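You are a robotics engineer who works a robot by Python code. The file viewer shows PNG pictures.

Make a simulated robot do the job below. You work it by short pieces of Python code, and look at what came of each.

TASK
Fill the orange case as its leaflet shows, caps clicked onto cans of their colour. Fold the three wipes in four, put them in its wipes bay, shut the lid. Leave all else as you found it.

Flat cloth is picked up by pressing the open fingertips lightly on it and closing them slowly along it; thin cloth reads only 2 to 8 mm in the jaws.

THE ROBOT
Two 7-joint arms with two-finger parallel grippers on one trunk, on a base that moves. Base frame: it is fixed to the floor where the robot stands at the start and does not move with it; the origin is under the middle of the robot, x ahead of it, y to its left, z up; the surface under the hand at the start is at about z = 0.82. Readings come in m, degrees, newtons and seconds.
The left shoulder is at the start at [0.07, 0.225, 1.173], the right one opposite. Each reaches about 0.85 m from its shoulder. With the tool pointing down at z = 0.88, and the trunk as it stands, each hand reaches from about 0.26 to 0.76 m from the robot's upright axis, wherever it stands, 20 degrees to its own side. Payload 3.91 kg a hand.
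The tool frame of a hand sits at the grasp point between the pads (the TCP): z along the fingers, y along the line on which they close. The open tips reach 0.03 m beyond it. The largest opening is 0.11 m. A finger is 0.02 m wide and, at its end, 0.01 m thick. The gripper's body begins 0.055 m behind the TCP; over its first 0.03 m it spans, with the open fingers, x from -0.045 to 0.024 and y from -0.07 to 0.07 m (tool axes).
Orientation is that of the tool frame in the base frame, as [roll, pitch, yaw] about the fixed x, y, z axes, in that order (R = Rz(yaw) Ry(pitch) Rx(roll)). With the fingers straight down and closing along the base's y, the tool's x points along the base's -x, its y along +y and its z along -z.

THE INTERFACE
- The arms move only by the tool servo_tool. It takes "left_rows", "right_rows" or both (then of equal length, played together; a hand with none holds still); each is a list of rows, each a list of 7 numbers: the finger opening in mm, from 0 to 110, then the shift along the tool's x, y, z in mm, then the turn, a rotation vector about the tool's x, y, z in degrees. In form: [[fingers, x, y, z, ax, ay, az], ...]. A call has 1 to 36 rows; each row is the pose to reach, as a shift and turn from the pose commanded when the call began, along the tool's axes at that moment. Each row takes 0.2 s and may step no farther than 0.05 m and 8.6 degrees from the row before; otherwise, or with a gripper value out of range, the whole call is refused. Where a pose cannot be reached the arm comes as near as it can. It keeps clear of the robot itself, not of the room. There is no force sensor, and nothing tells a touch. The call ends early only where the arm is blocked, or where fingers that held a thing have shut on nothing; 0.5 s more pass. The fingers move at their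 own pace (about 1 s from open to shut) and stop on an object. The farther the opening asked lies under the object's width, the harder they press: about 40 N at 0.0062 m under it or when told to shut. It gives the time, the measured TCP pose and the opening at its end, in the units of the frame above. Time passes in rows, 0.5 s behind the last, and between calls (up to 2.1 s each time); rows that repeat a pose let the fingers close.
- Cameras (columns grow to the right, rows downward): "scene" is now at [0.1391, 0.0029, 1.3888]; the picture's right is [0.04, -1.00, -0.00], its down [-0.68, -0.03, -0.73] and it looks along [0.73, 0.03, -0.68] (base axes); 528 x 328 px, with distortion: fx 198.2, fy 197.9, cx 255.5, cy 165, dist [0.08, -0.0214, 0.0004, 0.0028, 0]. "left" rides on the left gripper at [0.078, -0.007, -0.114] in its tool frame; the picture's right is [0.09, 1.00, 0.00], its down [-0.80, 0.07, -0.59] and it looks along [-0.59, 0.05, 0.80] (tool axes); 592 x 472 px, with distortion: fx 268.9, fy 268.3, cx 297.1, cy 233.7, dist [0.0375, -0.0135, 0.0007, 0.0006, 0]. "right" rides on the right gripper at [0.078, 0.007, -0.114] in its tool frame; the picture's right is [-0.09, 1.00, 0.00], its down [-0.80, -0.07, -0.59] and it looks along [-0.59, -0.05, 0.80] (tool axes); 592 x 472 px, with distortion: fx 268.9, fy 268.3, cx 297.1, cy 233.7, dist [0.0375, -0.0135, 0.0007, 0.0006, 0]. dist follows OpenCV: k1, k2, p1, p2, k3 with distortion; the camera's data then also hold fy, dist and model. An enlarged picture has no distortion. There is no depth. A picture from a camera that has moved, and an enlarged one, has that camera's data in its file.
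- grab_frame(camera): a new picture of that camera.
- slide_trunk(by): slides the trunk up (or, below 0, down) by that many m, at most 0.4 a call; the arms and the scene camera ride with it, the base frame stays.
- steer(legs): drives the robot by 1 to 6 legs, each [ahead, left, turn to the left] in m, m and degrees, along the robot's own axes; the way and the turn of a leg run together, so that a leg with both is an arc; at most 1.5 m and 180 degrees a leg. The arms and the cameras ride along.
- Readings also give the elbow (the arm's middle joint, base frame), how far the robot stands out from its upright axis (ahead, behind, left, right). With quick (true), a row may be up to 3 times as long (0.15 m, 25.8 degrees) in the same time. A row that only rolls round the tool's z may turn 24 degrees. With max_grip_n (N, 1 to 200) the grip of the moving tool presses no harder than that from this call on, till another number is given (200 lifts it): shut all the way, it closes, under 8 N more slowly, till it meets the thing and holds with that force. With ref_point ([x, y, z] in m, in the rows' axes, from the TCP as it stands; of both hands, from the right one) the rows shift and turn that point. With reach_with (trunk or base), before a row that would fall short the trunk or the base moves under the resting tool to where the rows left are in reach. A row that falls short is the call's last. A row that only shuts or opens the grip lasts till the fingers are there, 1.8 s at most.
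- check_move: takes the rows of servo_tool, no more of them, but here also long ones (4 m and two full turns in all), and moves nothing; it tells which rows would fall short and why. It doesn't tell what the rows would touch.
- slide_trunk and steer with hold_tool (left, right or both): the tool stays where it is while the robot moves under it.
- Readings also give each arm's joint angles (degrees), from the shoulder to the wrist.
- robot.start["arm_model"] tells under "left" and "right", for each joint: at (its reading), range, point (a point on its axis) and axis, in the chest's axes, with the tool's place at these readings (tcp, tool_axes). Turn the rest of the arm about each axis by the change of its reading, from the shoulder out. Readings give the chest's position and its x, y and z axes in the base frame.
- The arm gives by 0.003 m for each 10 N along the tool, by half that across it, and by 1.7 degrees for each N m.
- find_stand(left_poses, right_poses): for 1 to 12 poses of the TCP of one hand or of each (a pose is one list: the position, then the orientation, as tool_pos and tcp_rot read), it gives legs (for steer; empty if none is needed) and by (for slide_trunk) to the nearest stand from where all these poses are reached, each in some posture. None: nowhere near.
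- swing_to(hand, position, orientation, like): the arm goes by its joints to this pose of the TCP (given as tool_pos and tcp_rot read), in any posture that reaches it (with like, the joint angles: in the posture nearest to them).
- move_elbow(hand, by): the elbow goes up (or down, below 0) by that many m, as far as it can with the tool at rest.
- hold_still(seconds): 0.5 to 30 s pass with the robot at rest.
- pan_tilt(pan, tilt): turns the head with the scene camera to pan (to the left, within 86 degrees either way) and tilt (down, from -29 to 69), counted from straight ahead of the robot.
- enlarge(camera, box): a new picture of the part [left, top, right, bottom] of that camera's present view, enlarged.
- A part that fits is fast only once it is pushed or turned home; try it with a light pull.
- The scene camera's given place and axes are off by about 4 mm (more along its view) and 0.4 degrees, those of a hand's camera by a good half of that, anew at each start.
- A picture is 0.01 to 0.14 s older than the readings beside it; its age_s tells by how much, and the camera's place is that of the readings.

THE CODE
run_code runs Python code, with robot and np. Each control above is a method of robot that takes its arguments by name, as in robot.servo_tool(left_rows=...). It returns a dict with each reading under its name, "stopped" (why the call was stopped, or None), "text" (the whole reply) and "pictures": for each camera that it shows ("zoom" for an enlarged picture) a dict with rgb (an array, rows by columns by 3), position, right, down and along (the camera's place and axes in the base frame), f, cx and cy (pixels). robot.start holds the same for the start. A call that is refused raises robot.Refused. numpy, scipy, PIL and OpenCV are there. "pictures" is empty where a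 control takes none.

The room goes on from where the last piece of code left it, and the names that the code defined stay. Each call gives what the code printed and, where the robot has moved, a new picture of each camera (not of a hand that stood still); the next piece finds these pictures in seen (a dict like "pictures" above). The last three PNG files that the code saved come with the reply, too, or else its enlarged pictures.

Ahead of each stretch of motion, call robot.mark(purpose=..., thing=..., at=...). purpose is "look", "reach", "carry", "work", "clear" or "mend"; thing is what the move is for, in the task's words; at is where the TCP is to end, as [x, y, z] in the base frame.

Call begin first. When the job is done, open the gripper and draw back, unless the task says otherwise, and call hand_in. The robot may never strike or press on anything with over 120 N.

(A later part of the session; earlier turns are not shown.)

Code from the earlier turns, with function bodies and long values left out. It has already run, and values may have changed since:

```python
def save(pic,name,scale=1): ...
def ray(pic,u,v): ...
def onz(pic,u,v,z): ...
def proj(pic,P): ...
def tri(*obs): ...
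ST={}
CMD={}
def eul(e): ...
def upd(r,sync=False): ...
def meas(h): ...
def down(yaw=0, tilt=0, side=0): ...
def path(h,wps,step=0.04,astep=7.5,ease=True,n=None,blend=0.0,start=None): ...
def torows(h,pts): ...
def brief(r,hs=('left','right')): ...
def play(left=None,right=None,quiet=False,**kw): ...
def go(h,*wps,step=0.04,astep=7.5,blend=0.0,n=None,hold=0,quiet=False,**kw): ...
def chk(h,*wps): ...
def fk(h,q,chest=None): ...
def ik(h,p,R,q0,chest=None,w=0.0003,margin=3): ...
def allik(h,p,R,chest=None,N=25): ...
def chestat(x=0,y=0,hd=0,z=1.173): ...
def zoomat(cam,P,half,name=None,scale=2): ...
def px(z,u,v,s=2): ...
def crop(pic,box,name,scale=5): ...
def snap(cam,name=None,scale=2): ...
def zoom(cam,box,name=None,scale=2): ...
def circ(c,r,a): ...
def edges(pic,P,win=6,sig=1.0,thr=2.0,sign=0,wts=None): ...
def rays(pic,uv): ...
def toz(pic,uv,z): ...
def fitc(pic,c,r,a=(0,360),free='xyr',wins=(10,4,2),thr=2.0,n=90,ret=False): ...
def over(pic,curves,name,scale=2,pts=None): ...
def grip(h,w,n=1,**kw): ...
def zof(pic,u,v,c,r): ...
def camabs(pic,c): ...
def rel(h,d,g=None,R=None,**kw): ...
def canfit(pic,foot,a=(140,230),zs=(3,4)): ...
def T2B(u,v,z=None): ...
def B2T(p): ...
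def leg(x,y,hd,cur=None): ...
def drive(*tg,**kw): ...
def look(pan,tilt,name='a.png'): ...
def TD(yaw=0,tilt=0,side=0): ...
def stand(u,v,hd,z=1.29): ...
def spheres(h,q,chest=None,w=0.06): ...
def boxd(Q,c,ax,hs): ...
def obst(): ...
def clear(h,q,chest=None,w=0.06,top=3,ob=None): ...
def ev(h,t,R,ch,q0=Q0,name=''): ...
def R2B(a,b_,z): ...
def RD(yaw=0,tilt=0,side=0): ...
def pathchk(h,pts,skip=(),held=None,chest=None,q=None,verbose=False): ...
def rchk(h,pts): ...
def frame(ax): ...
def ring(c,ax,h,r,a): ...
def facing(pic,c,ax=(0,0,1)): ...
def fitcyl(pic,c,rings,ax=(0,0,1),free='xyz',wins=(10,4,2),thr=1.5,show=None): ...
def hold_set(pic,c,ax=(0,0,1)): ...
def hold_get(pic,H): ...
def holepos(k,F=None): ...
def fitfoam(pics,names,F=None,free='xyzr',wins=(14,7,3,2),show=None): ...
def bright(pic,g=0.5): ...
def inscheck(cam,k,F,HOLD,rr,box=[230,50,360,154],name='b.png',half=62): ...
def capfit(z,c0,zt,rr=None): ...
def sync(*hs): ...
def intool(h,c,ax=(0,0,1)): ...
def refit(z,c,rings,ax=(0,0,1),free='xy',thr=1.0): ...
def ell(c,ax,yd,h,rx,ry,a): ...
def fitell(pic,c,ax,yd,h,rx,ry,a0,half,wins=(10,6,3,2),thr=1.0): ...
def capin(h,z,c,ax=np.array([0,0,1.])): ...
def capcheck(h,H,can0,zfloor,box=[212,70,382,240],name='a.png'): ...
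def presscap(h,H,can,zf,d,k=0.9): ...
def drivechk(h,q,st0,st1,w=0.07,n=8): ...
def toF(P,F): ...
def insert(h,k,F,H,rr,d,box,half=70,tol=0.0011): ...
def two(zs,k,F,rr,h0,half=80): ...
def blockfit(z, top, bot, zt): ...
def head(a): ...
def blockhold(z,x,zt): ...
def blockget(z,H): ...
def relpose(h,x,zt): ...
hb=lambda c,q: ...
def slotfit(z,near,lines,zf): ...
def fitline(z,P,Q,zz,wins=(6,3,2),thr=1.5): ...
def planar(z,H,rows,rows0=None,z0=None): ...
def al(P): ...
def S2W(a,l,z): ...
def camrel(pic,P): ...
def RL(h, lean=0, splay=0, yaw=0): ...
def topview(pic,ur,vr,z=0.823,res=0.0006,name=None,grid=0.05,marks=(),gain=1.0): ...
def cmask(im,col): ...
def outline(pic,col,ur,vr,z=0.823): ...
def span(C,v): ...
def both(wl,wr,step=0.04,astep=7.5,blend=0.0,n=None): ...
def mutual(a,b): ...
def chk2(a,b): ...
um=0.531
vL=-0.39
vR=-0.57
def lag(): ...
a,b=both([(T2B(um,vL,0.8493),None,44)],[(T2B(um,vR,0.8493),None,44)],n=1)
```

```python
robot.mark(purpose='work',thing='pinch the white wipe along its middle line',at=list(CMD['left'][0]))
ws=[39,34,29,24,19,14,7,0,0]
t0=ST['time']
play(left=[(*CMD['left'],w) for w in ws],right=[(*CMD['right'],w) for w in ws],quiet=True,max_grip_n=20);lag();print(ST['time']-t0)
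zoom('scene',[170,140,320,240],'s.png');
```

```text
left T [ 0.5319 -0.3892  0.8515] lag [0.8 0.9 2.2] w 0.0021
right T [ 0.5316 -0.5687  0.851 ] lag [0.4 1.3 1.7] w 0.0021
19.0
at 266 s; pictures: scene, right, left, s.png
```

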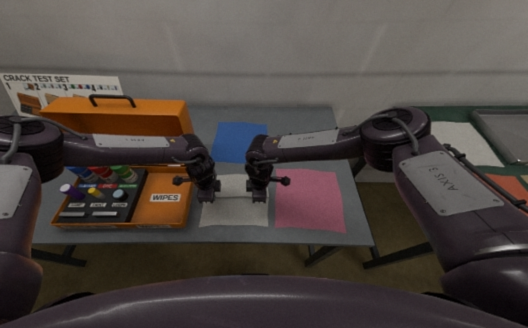

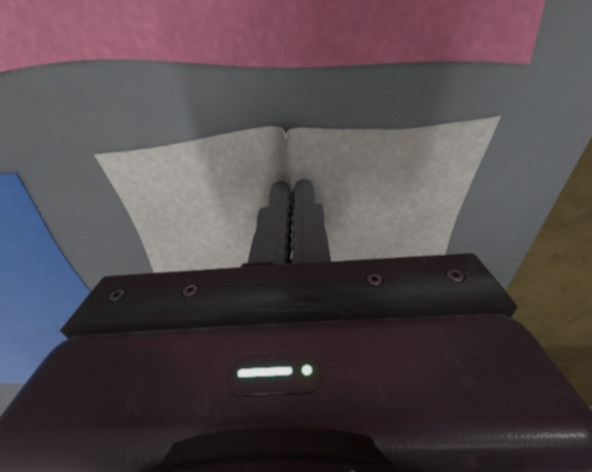

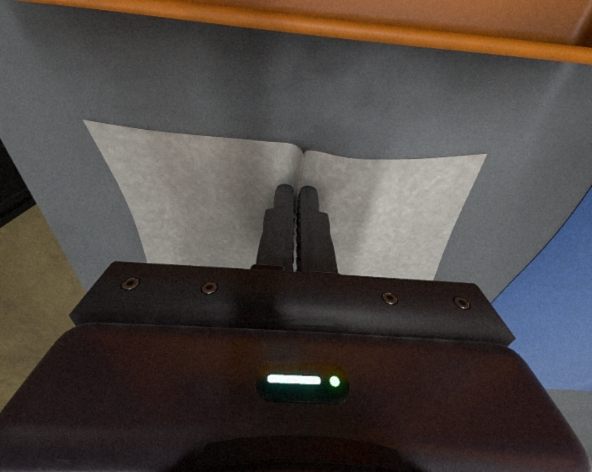

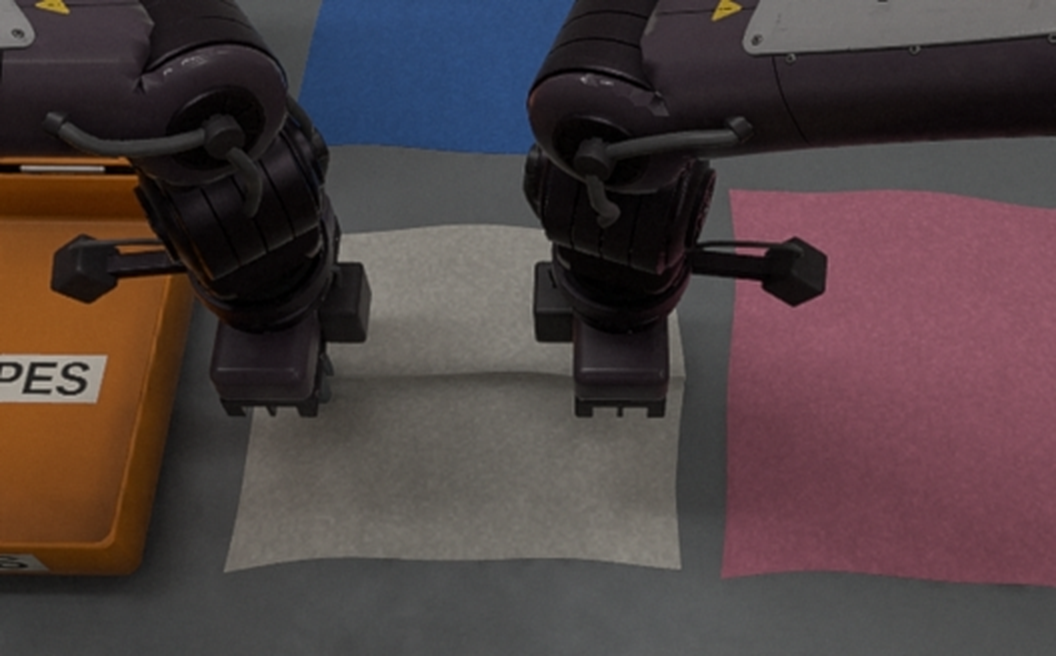

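```python
robot.mark(purpose='work',thing='fold the white wipe in half',at=list(T2B(0.45,vL,0.855)))
a,b=both([(T2B(um,vL,0.89),None,0),(T2B(0.585,vL,0.972),None,0)],[(T2B(um,vR,0.89),None,0),(T2B(0.585,vR,0.972),None,0)],step=0.022,blend=1.0)
pathchk('left',a)
play(left=a,right=b,quiet=True);lag()
zoom('scene',[170,120,320,220],'s.png');
```

```text
n 8 short 0.0 q_end [  92.   32. -112.   88.  -69.    2.   56.] [(0.069, 'lidR', 'body', 7), (0.077, 'lidtop', 'body', 7), (0.138, 'lidback', 'body', 7), (0.173, 'handle', 'cam', 7), (0.196, 'greencan', 'cam', 0)]
left T [ 0.5846 -0.3885  0.9713] lag [-0.6  1.5 -0.7] w 0.0021
right T [ 0.5854 -0.5687  0.9723] lag [0.2 1.3 0.3] w 0.0021
at 269 s; pictures: scene, right, left, s.png
```

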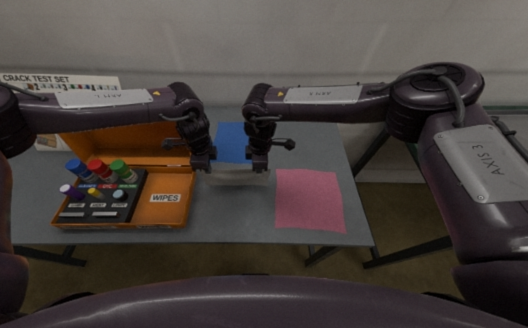

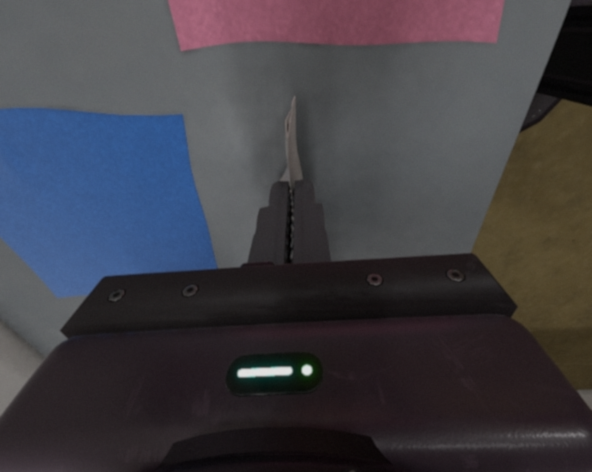

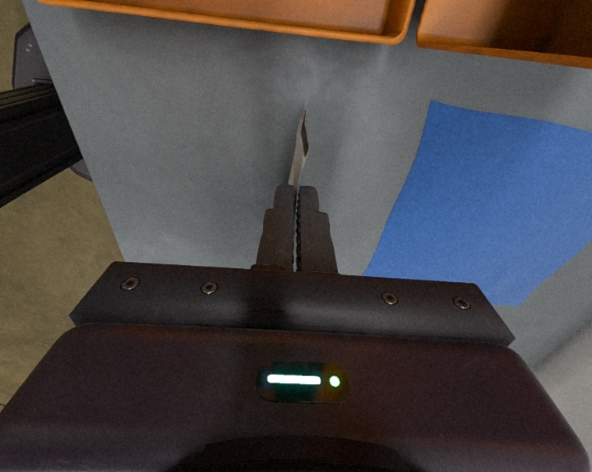

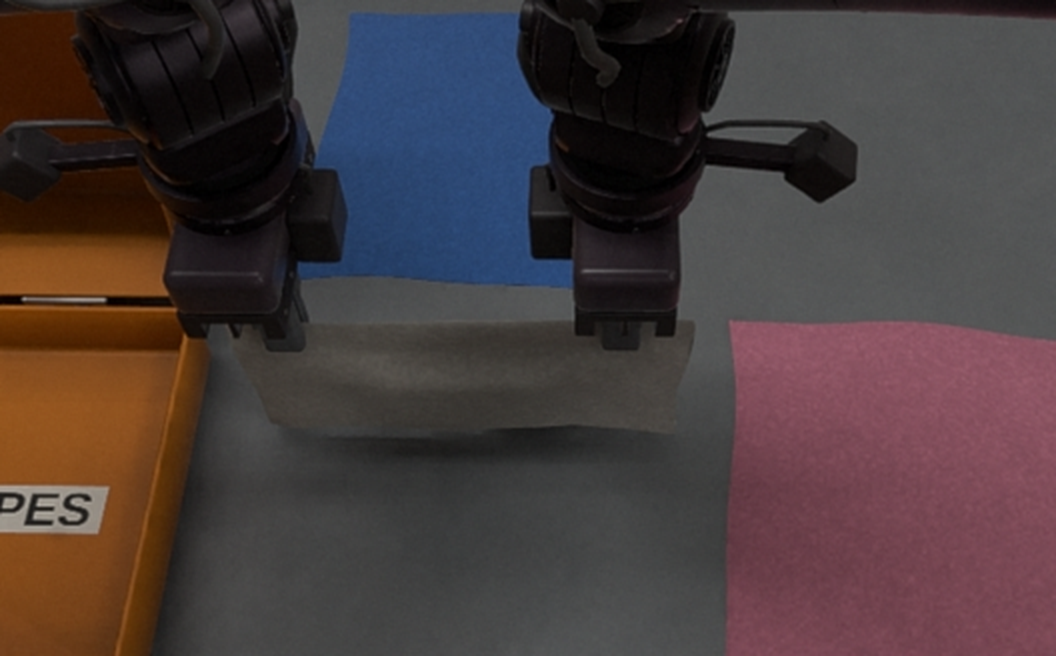

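```python
def tipwp(h,u,v,z,lean=0,g=None,yaw=0,splay=0):
    R=RL(h,lean,splay,yaw);return (T2B(u,v,z)-R.apply([0,0,0.03]),R,g)
def laywps(h,u0,v,zs=0.8215):
    return [tipwp(h,u0-du,v,zs+dz,ln,0) for du,dz,ln in [(0.02,0.098,4),(0.07,0.062,15),(0.115,0.024,26),(0.135,0.0095,30)]]
a,b=both(laywps('left',0.585,vL),laywps('right',0.585,vR),step=0.02,blend=0.7)
chk2(a,b)
play(left=a,right=b,quiet=True);lag()
zoom('scene',[170,140,320,240],'s.png');
```

```text
n 11 short 0.0 q_end [  79.   42. -139.  119.  -18.  -57.   49.] [(0.073, 'lidR', 'body', 0), (0.084, 'lidtop', 'body', 0), (0.144, 'lidback', 'body', 0), (0.179, 'handle', 'cam', 0), (0.218, 'greencan', 'cam', 2)]
n 11 short 0.0 q_end [  75.    4. -127.  103.  -61.  -53.  100.] [(0.221, 'lidR', 'body', 0), (0.225, 'lidtop', 'body', 0), (0.256, 'lidback', 'body', 0), (0.373, 'handle', 'body', 0), (0.419, 'wall', 'body', 0)]
mutual (0.063, 'j5', 'j5', 0)
every row is in reach
left T [ 0.435  -0.3886  0.8557] lag [-0.1  1.4 -1.3] w 0.0021
right T [ 0.4357 -0.5687  0.8576] lag [0.6 1.4 0.6] w 0.0021
at 272 s; pictures: scene, right, left, s.png
```

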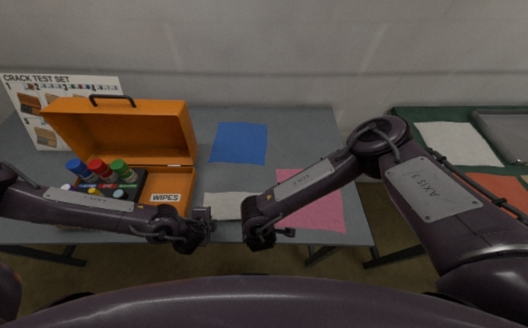

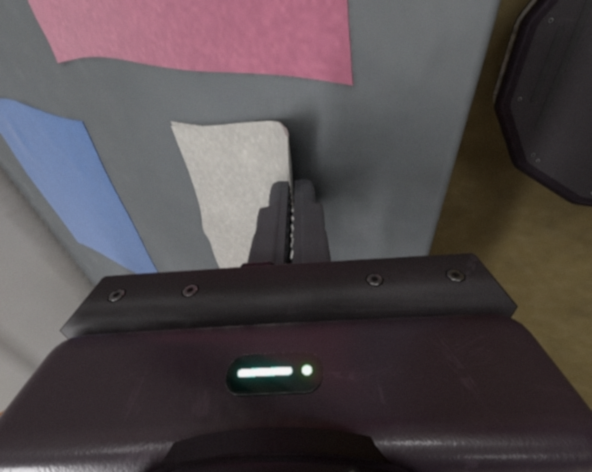

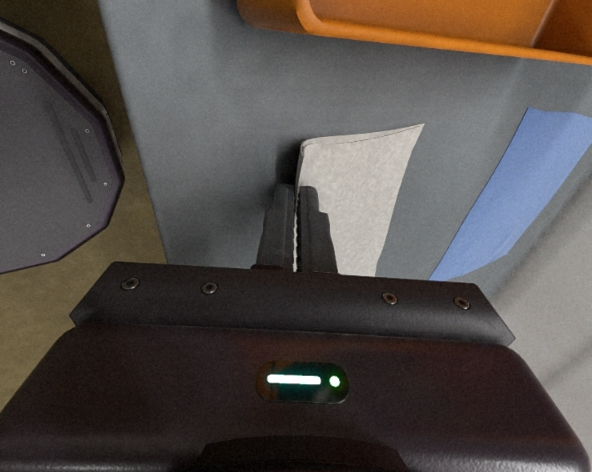

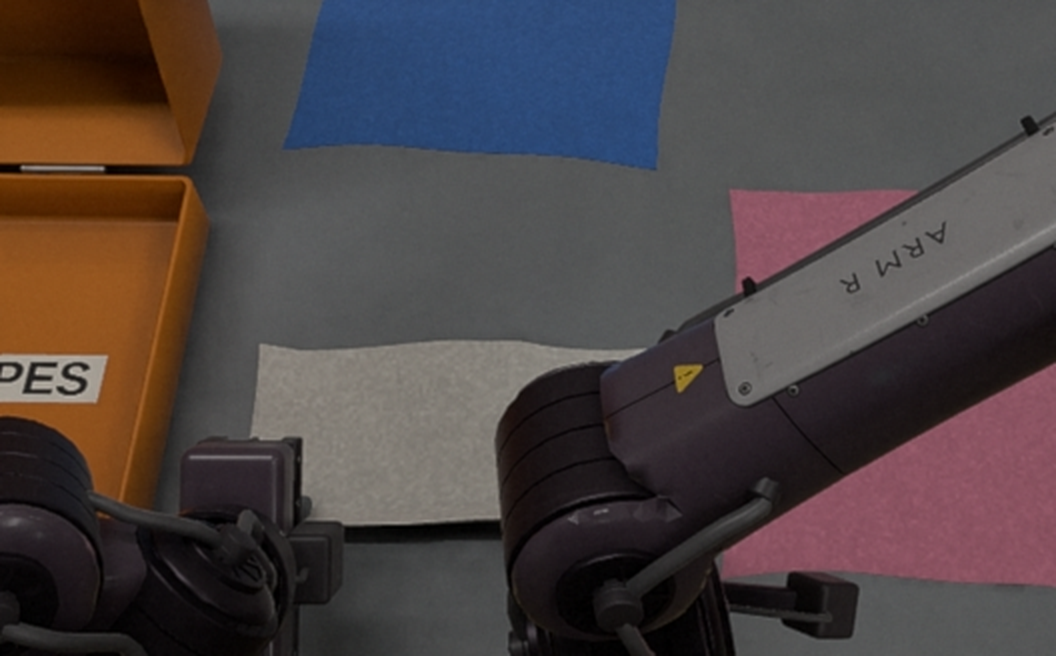

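```python
robot.mark(purpose='clear',thing='white wipe',at=list(T2B(0.40,vL,0.88)))
t0=ST['time']
def relwps(h,g=14):
    p,R=CMD[h];du=T2B(1,0,0)
    return [(p-du*0.022+np.array([0,0,0.006]),None,g),(p-du*0.036+np.array([0,0,0.03]),None,g+8)]
play(left=[(*CMD['left'],14)],right=[(*CMD['right'],14)],quiet=True);lag();print(ST['time']-t0)
a,b=both(relwps('left'),relwps('right'),step=0.015,blend=0.5)
chk2(a,b)
play(left=a,right=b,quiet=True);lag()
zoom('scene',[170,140,320,240],'s.png');
```

```text
left T [ 0.4355 -0.3893  0.8569] lag [ 0.4  0.8 -0.1] w 0.014
right T [ 0.4354 -0.5688  0.8572] lag [0.3 1.3 0.2] w 0.014
1.6000000000000227
n 5 short 0.0 q_end [  74.   51. -133.  128.  -15.  -64.   39.] [(0.208, 'lidR', 'finger', 0), (0.231, 'blockR', 'cam', 0), (0.243, 'loupe', 'cam', 0), (0.28, 'lidtop', 'body', 0), (0.282, 'greencan', 'cam', 0)]
n 5 short 0.0 q_end [  74.    3. -124.  110.  -76.  -54.  115.] [(0.308, 'lidR', 'body', 0), (0.354, 'lidtop', 'body', 0), (0.377, 'lidback', 'body', 0), (0.44, 'loupe', 'body', 0), (0.452, 'blockR', 'body', 0)]
mutual (0.054, 'j5', 'j5', 4)
every row is in reach
left T [ 0.3996 -0.3895  0.8865] lag [ 0.5  0.6 -0.5] w 0.0223
right T [ 0.3995 -0.5689  0.8872] lag [0.4 1.1 0.2] w 0.0221
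at 274 s; pictures: scene, right, left, s.png
```

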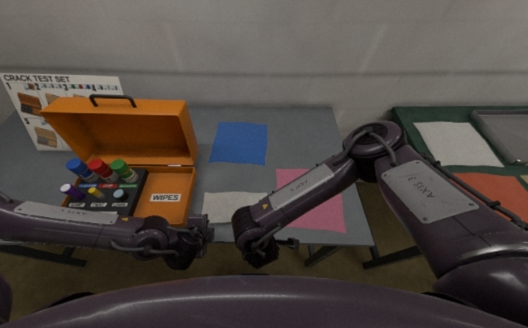

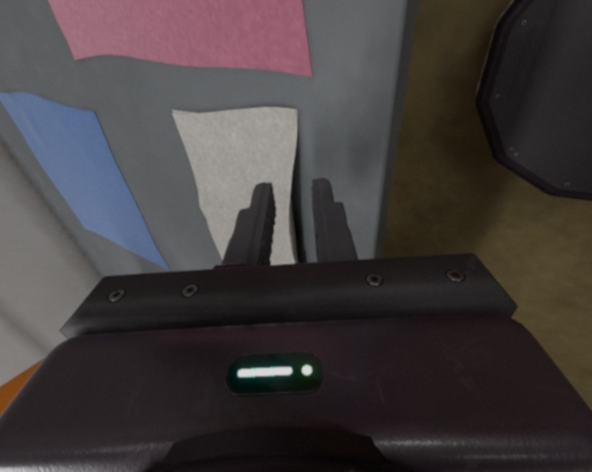

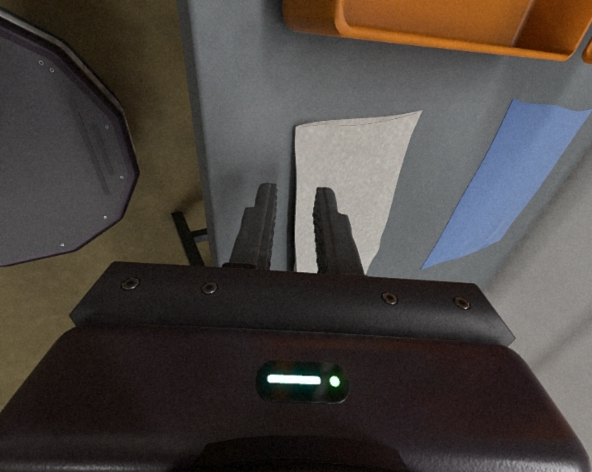

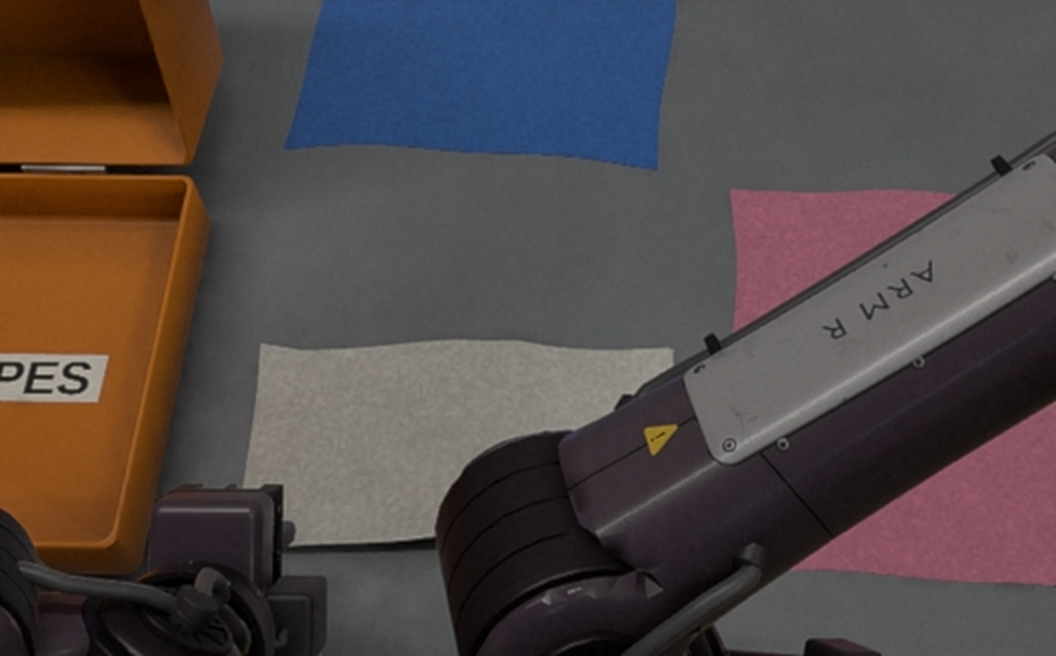

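```python
for h in('left','right'):
    topview(seen[h],(0.38,0.62),(-0.66,-0.30),z=0.825,name=h+'_t.png',res=0.0004)
uc,vc=0.49,-0.479
a,b=both([(T2B(0.43,-0.41,0.925),RL('left',15,yaw=-25),44),(T2B(uc,vc,0.915),TD(-165),44),(T2B(uc,vc,0.885),TD(-179.9),44)],
         [(T2B(0.43,-0.66,0.93),RL('right',15),44),(T2B(0.50,-0.82,0.93),RL('right'),44)],blend=0.8,astep=8)
chk2(a,b)
```

```text
n 14 short 0.0 q_end [  84.   20. -119.   95.  -59.   -8.  -17.] [(0.149, 'lidR', 'cam', 9), (0.164, 'lidtop', 'cam', 9), (0.223, 'lidback', 'cam', 10), (0.251, 'blockR', 'cam', 1), (0.256, 'loupe', 'cam', 2)]
n 14 short 0.0 q_end [  96.   53. -126.  106.  -58.   -5.   51.] [(0.335, 'lidR', 'body', 0), (0.366, 'lidtop', 'body', 0), (0.406, 'lidback', 'body', 0), (0.459, 'loupe', 'body', 0), (0.469, 'blockR', 'body', 0)]
mutual (0.067, 'j5', 'j5', 0)
every row is in reach
at 274 s; pictures: scene, left_t.png, right_t.png
```

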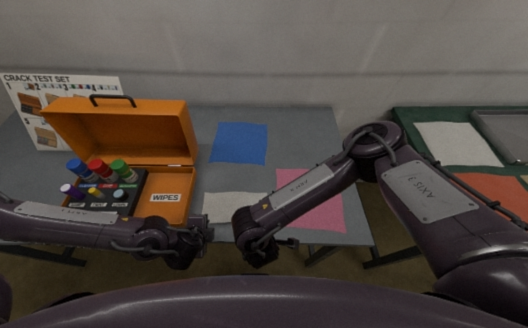

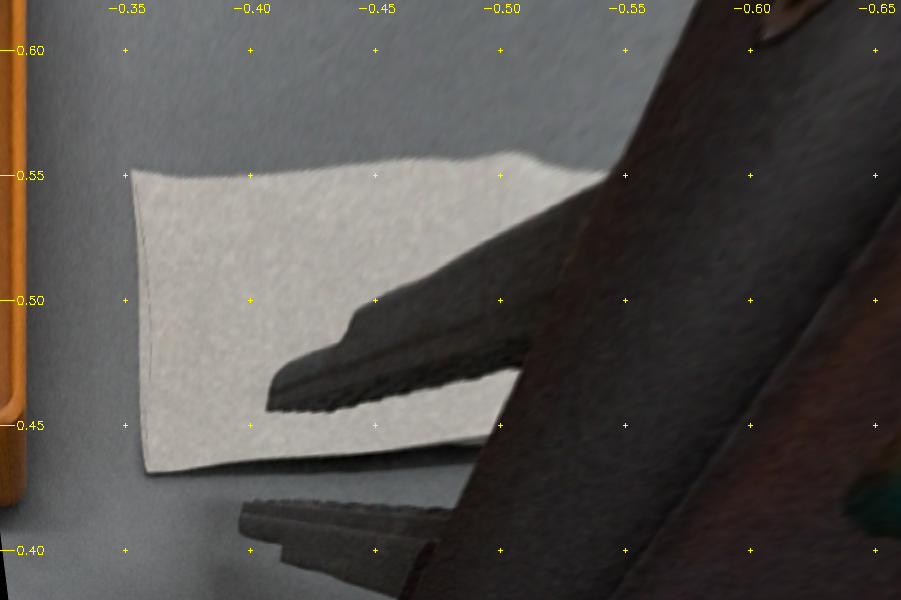

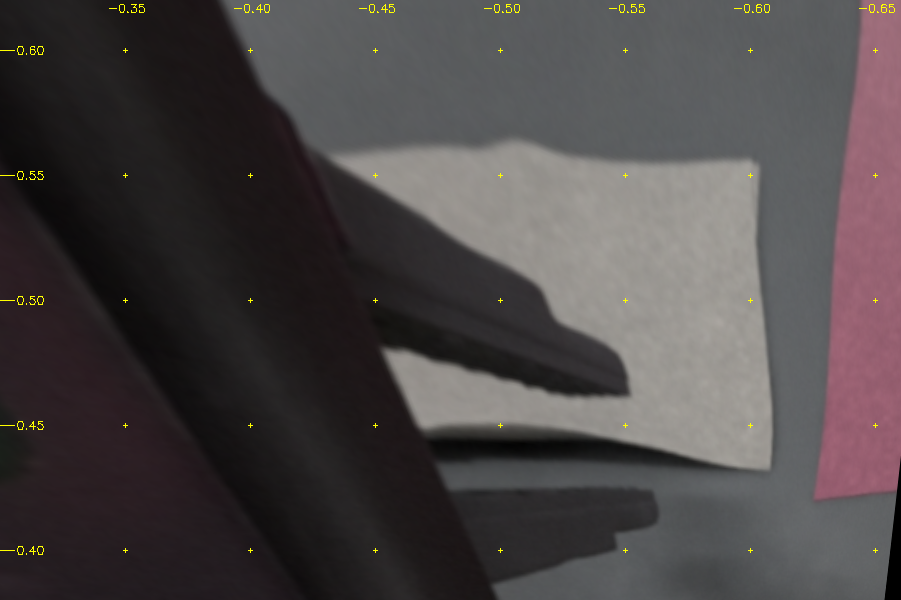

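```python
uc,vc=0.494,-0.480
a,b=both([(T2B(0.43,-0.41,0.925),RL('left',15,yaw=-25),44),(T2B(uc,vc,0.915),TD(-165),44),(T2B(uc,vc,0.88),TD(-179.9),44)],
         [(T2B(0.43,-0.66,0.93),RL('right',15),44),(T2B(0.50,-0.82,0.93),RL('right'),44)],blend=0.8,astep=8)
robot.mark(purpose='reach',thing='middle of the halved white wipe',at=list(T2B(uc,vc,0.851)))
play(left=a,right=b,quiet=True);lag()
p=robot.grab_frame(camera='left')['pictures']['left']
topview(p,(0.38,0.62),(-0.66,-0.30),z=0.824,name='left_t.png',res=0.0004,marks=[B2T(meas('left')[0])[:2]]);
zoom('scene',[170,140,320,240],'s.png');
```

```text
left T [ 0.4948 -0.4796  0.8795] lag [ 0.7  0.5 -0.5] w 0.0442
right T [ 0.5003 -0.8195  0.9299] lag [ 0.2  0.5 -0.1] w 0.0451
at 278 s; pictures: scene, right, left, left_t.png, s.png
```

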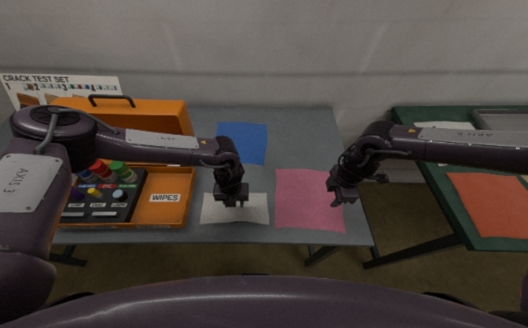

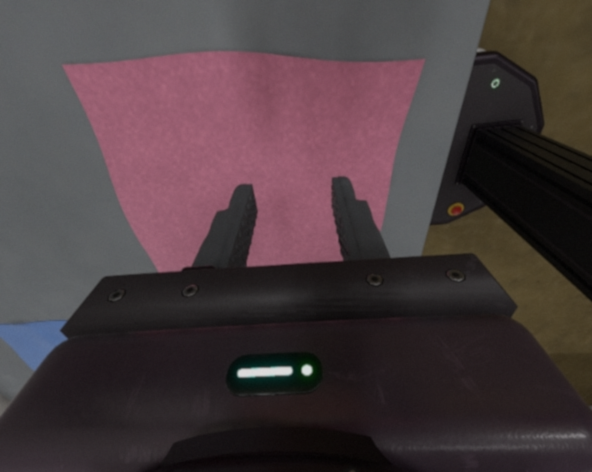

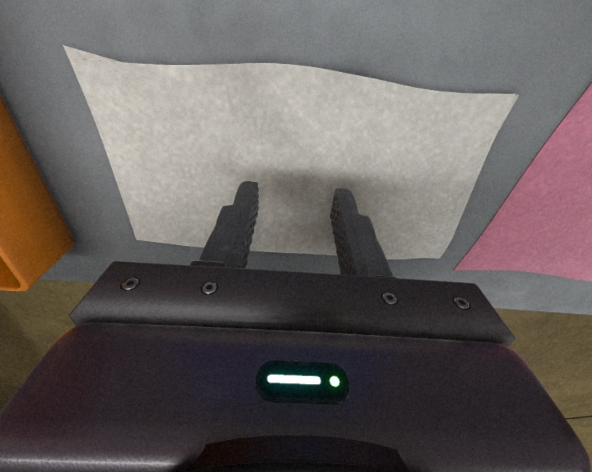

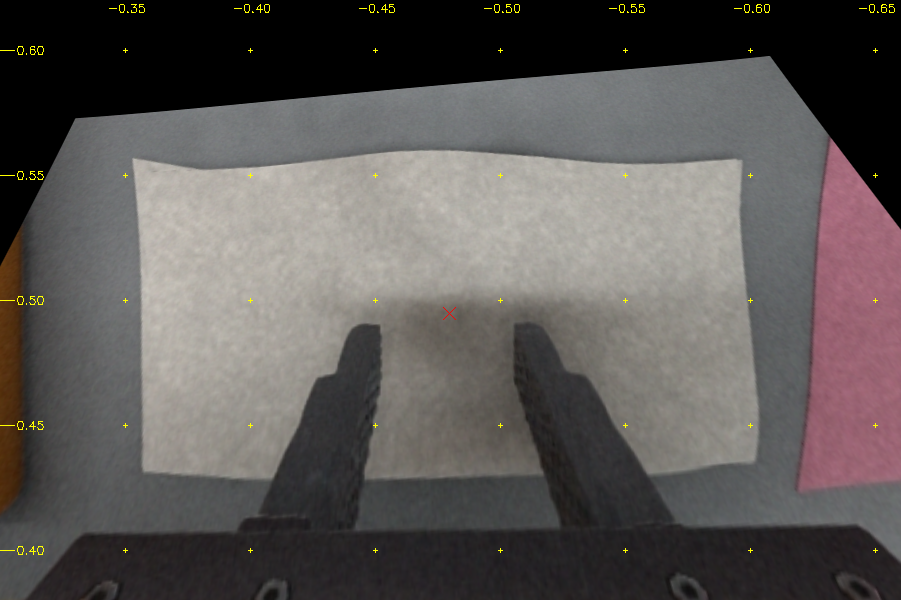

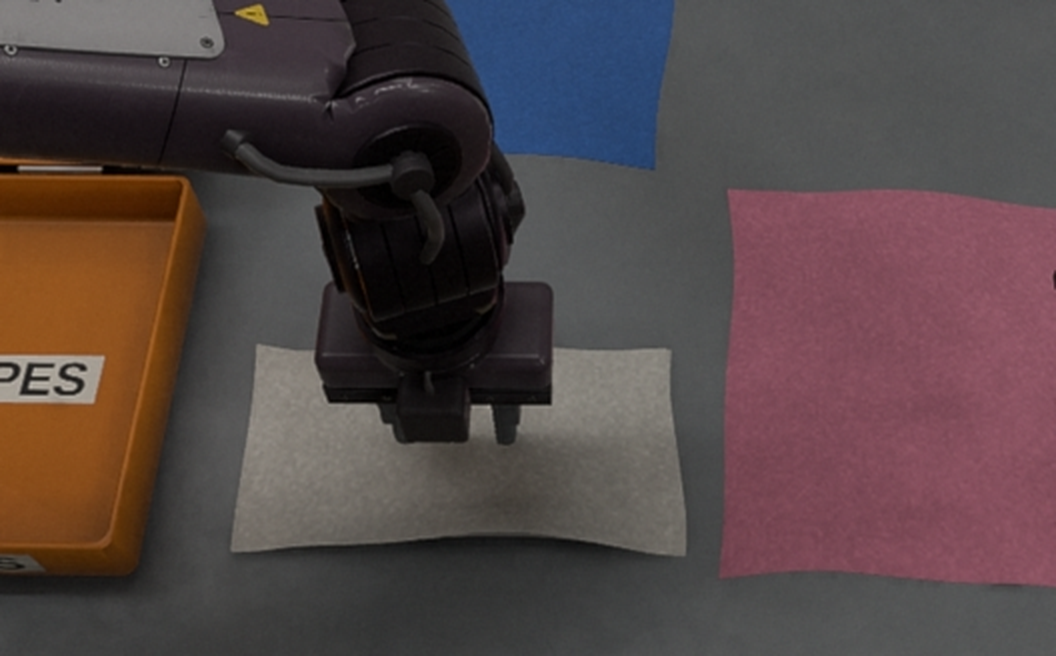

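```python
vc=-0.4785
go('left',(T2B(uc,vc,0.858),None,44),(T2B(uc,vc,0.8508),None,44),n=4,quiet=True);lag()
robot.mark(purpose='work',thing='pinch the halved white wipe across its middle',at=list(T2B(uc,vc,0.851)))
def closerows(h,ws=(39,34,29,24,19,14,7,0),dz=0.001):
    p,R=CMD[h];n=len(ws)
    return [(p-np.array([0,0,dz*(i+1)/n]),R,w) for i,w in enumerate(ws)]
t0=ST['time']
play(left=closerows('left'),quiet=True,max_grip_n=20);lag();print(ST['time']-t0)
zoom('left',[150,30,450,270],'l.png');
zoom('scene',[170,140,320,240],'s.png');
```

```text
left T [ 0.4943 -0.4775  0.8518] lag [0.2 1.  1. ] w 0.0442
right T [ 0.5    -0.8195  0.9301] lag [-0.1  0.5  0.1] w 0.0451
left T [ 0.495  -0.478   0.8519] lag [0.9 0.6 2.1] w 0.0018
right T [ 0.4999 -0.8197  0.93  ] lag [-0.2  0.3  0. ] w 0.0451
8.399999999999977
at 288 s; pictures: scene, left, l.png, s.png
```

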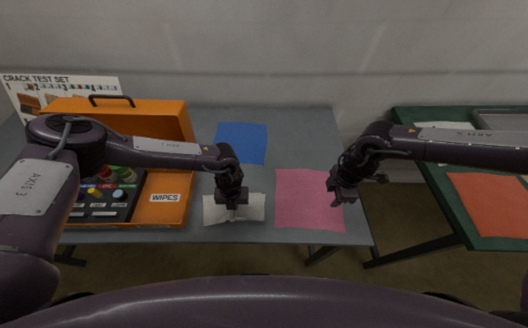

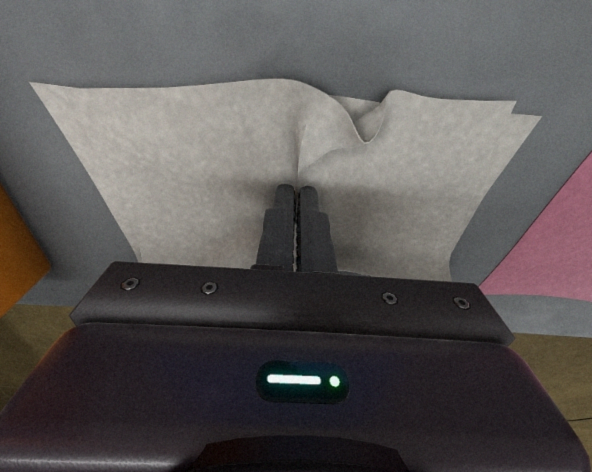

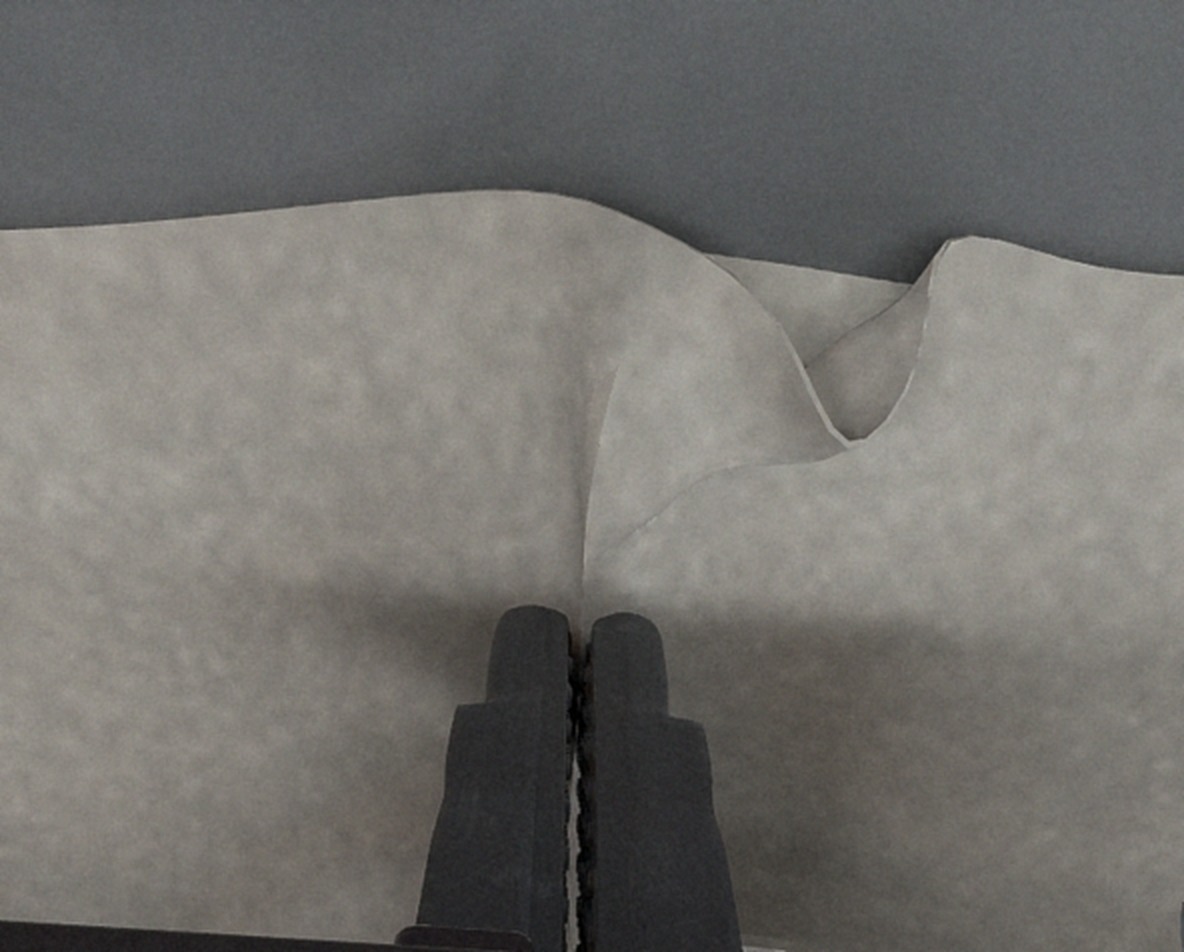

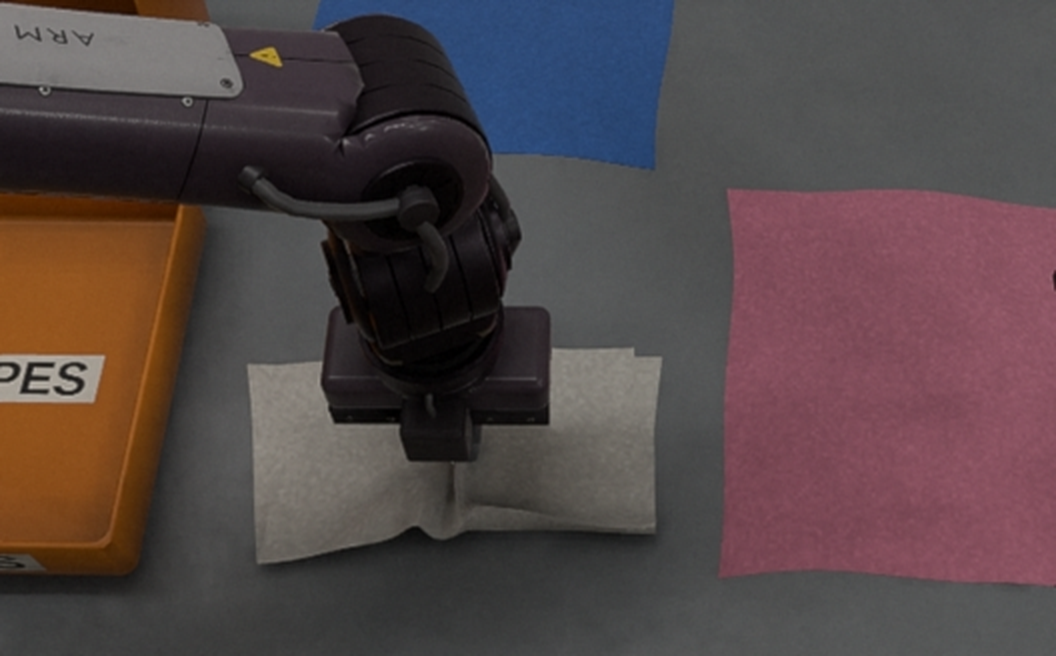

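```python
zoom('scene',[195,180,275,235],'s.png');
zoom('left',[270,60,430,188],'l.png');
p=robot.grab_frame(camera='left')['pictures']['left']
topview(p,(0.38,0.62),(-0.66,-0.30),z=0.823,name='left_t.png',res=0.0004,marks=[B2T(meas('left')[0])[:2]]);
```

```text
at 288 s; pictures: s.png, l.png, left_t.png
```

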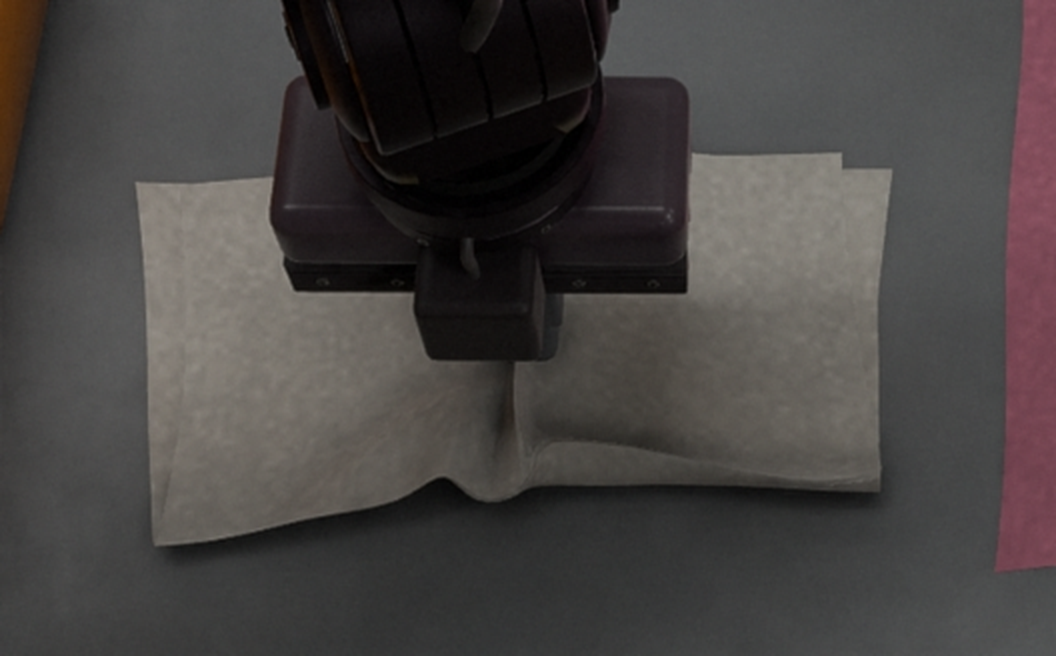

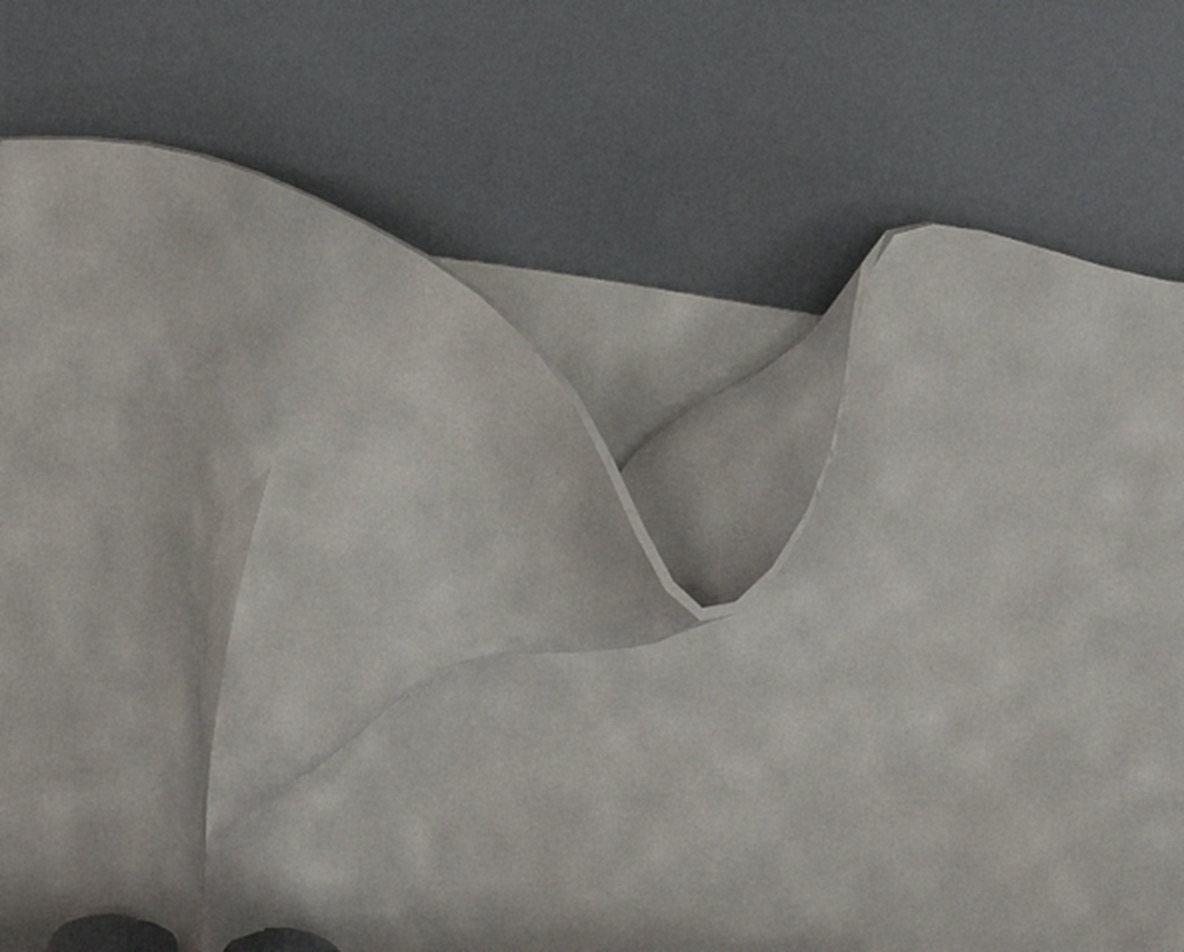

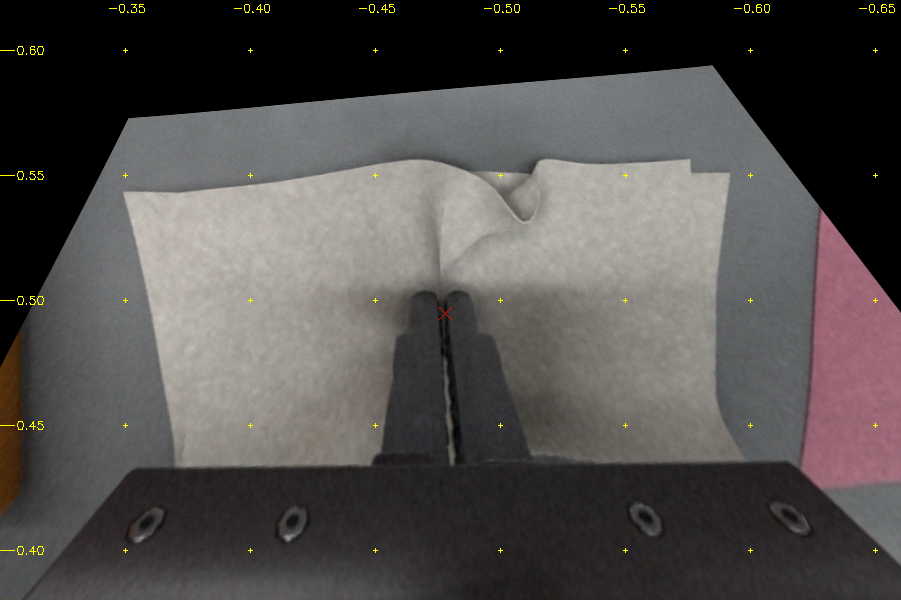

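```python
robot.mark(purpose='mend',thing='white wipe, only its top layer was pinched',at=list(T2B(uc-0.014,vc,0.851)))
go('left',(T2B(uc-0.002,vc,0.855),None,0),(T2B(uc-0.013,vc,0.855),None,0),(T2B(uc-0.014,vc,0.8505),None,0),step=0.005,quiet=True);lag()
p=robot.grab_frame(camera='left')['pictures']['left']
topview(p,(0.38,0.62),(-0.66,-0.30),z=0.823,name='left_t0.png',res=0.0004,marks=[B2T(meas('left')[0])[:2]]);
zoom('scene',[195,180,275,235],'s.png');
```

```text
left T [ 0.4804 -0.4776  0.8519] lag [0.3 0.9 1.4] w 0.0018
right T [ 0.4999 -0.8195  0.93  ] lag [-0.2  0.5  0. ] w 0.0451
at 290 s; pictures: scene, left, left_t0.png, s.png
```

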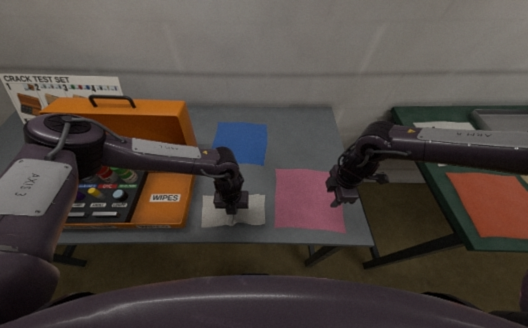

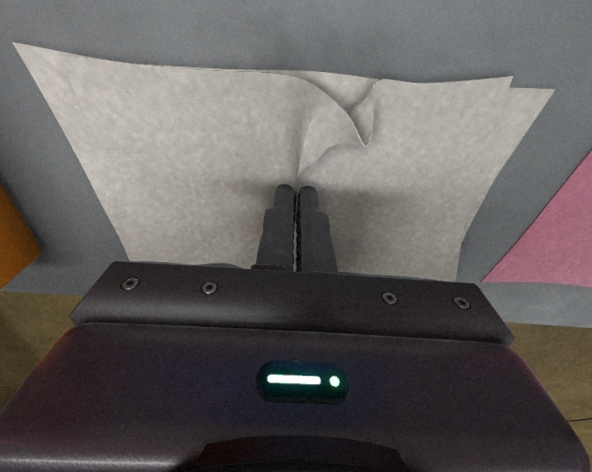

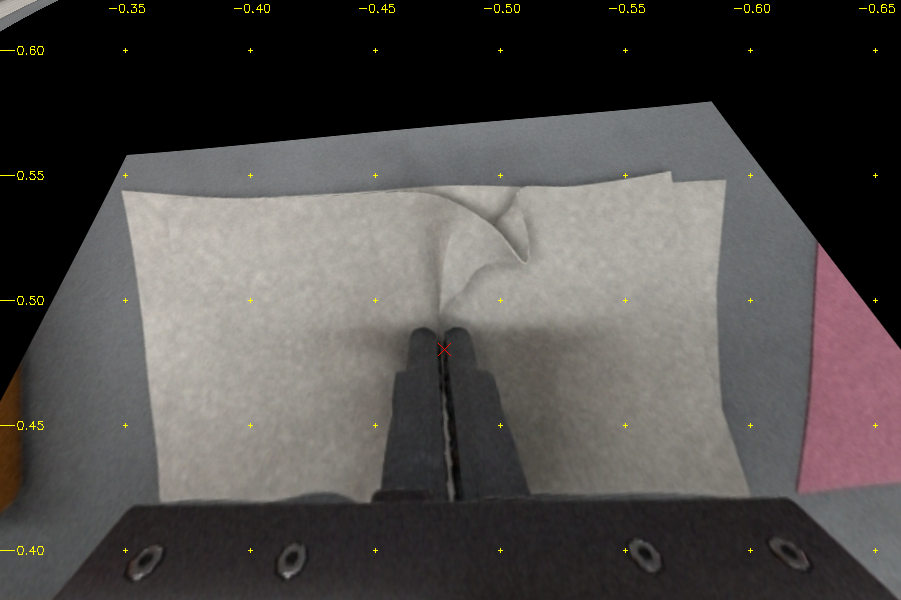

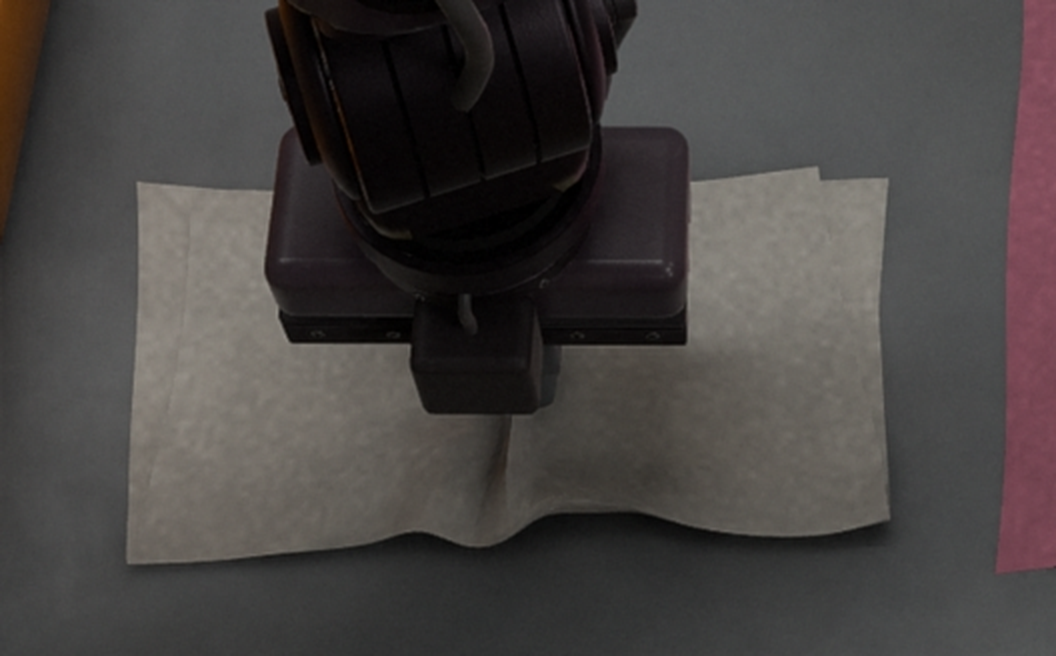

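```python
go('left',(T2B(uc-0.016,vc,0.857),None,0),(T2B(uc-0.024,vc,0.857),None,0),(T2B(uc-0.025,vc,0.8505),None,0),step=0.005,quiet=True)
play(left=closerows('left',ws=(14,22,30,38,45),dz=0.0006),quiet=True);lag()
p=robot.grab_frame(camera='left')['pictures']['left']
topview(p,(0.38,0.62),(-0.66,-0.30),z=0.823,name='left_t0.png',res=0.0004,marks=[B2T(meas('left')[0])[:2]]);
zoom('scene',[195,180,275,235],'s.png');
zoom('left',[200,20,400,180],'l.png');
```

```text
left T [ 0.4699 -0.4773  0.8518] lag [0.7 1.3 1.9] w 0.0444
right T [ 0.5    -0.8194  0.93  ] lag [-0.1  0.6  0. ] w 0.0451
at 293 s; pictures: scene, left, left_t0.png, s.png, l.png
```

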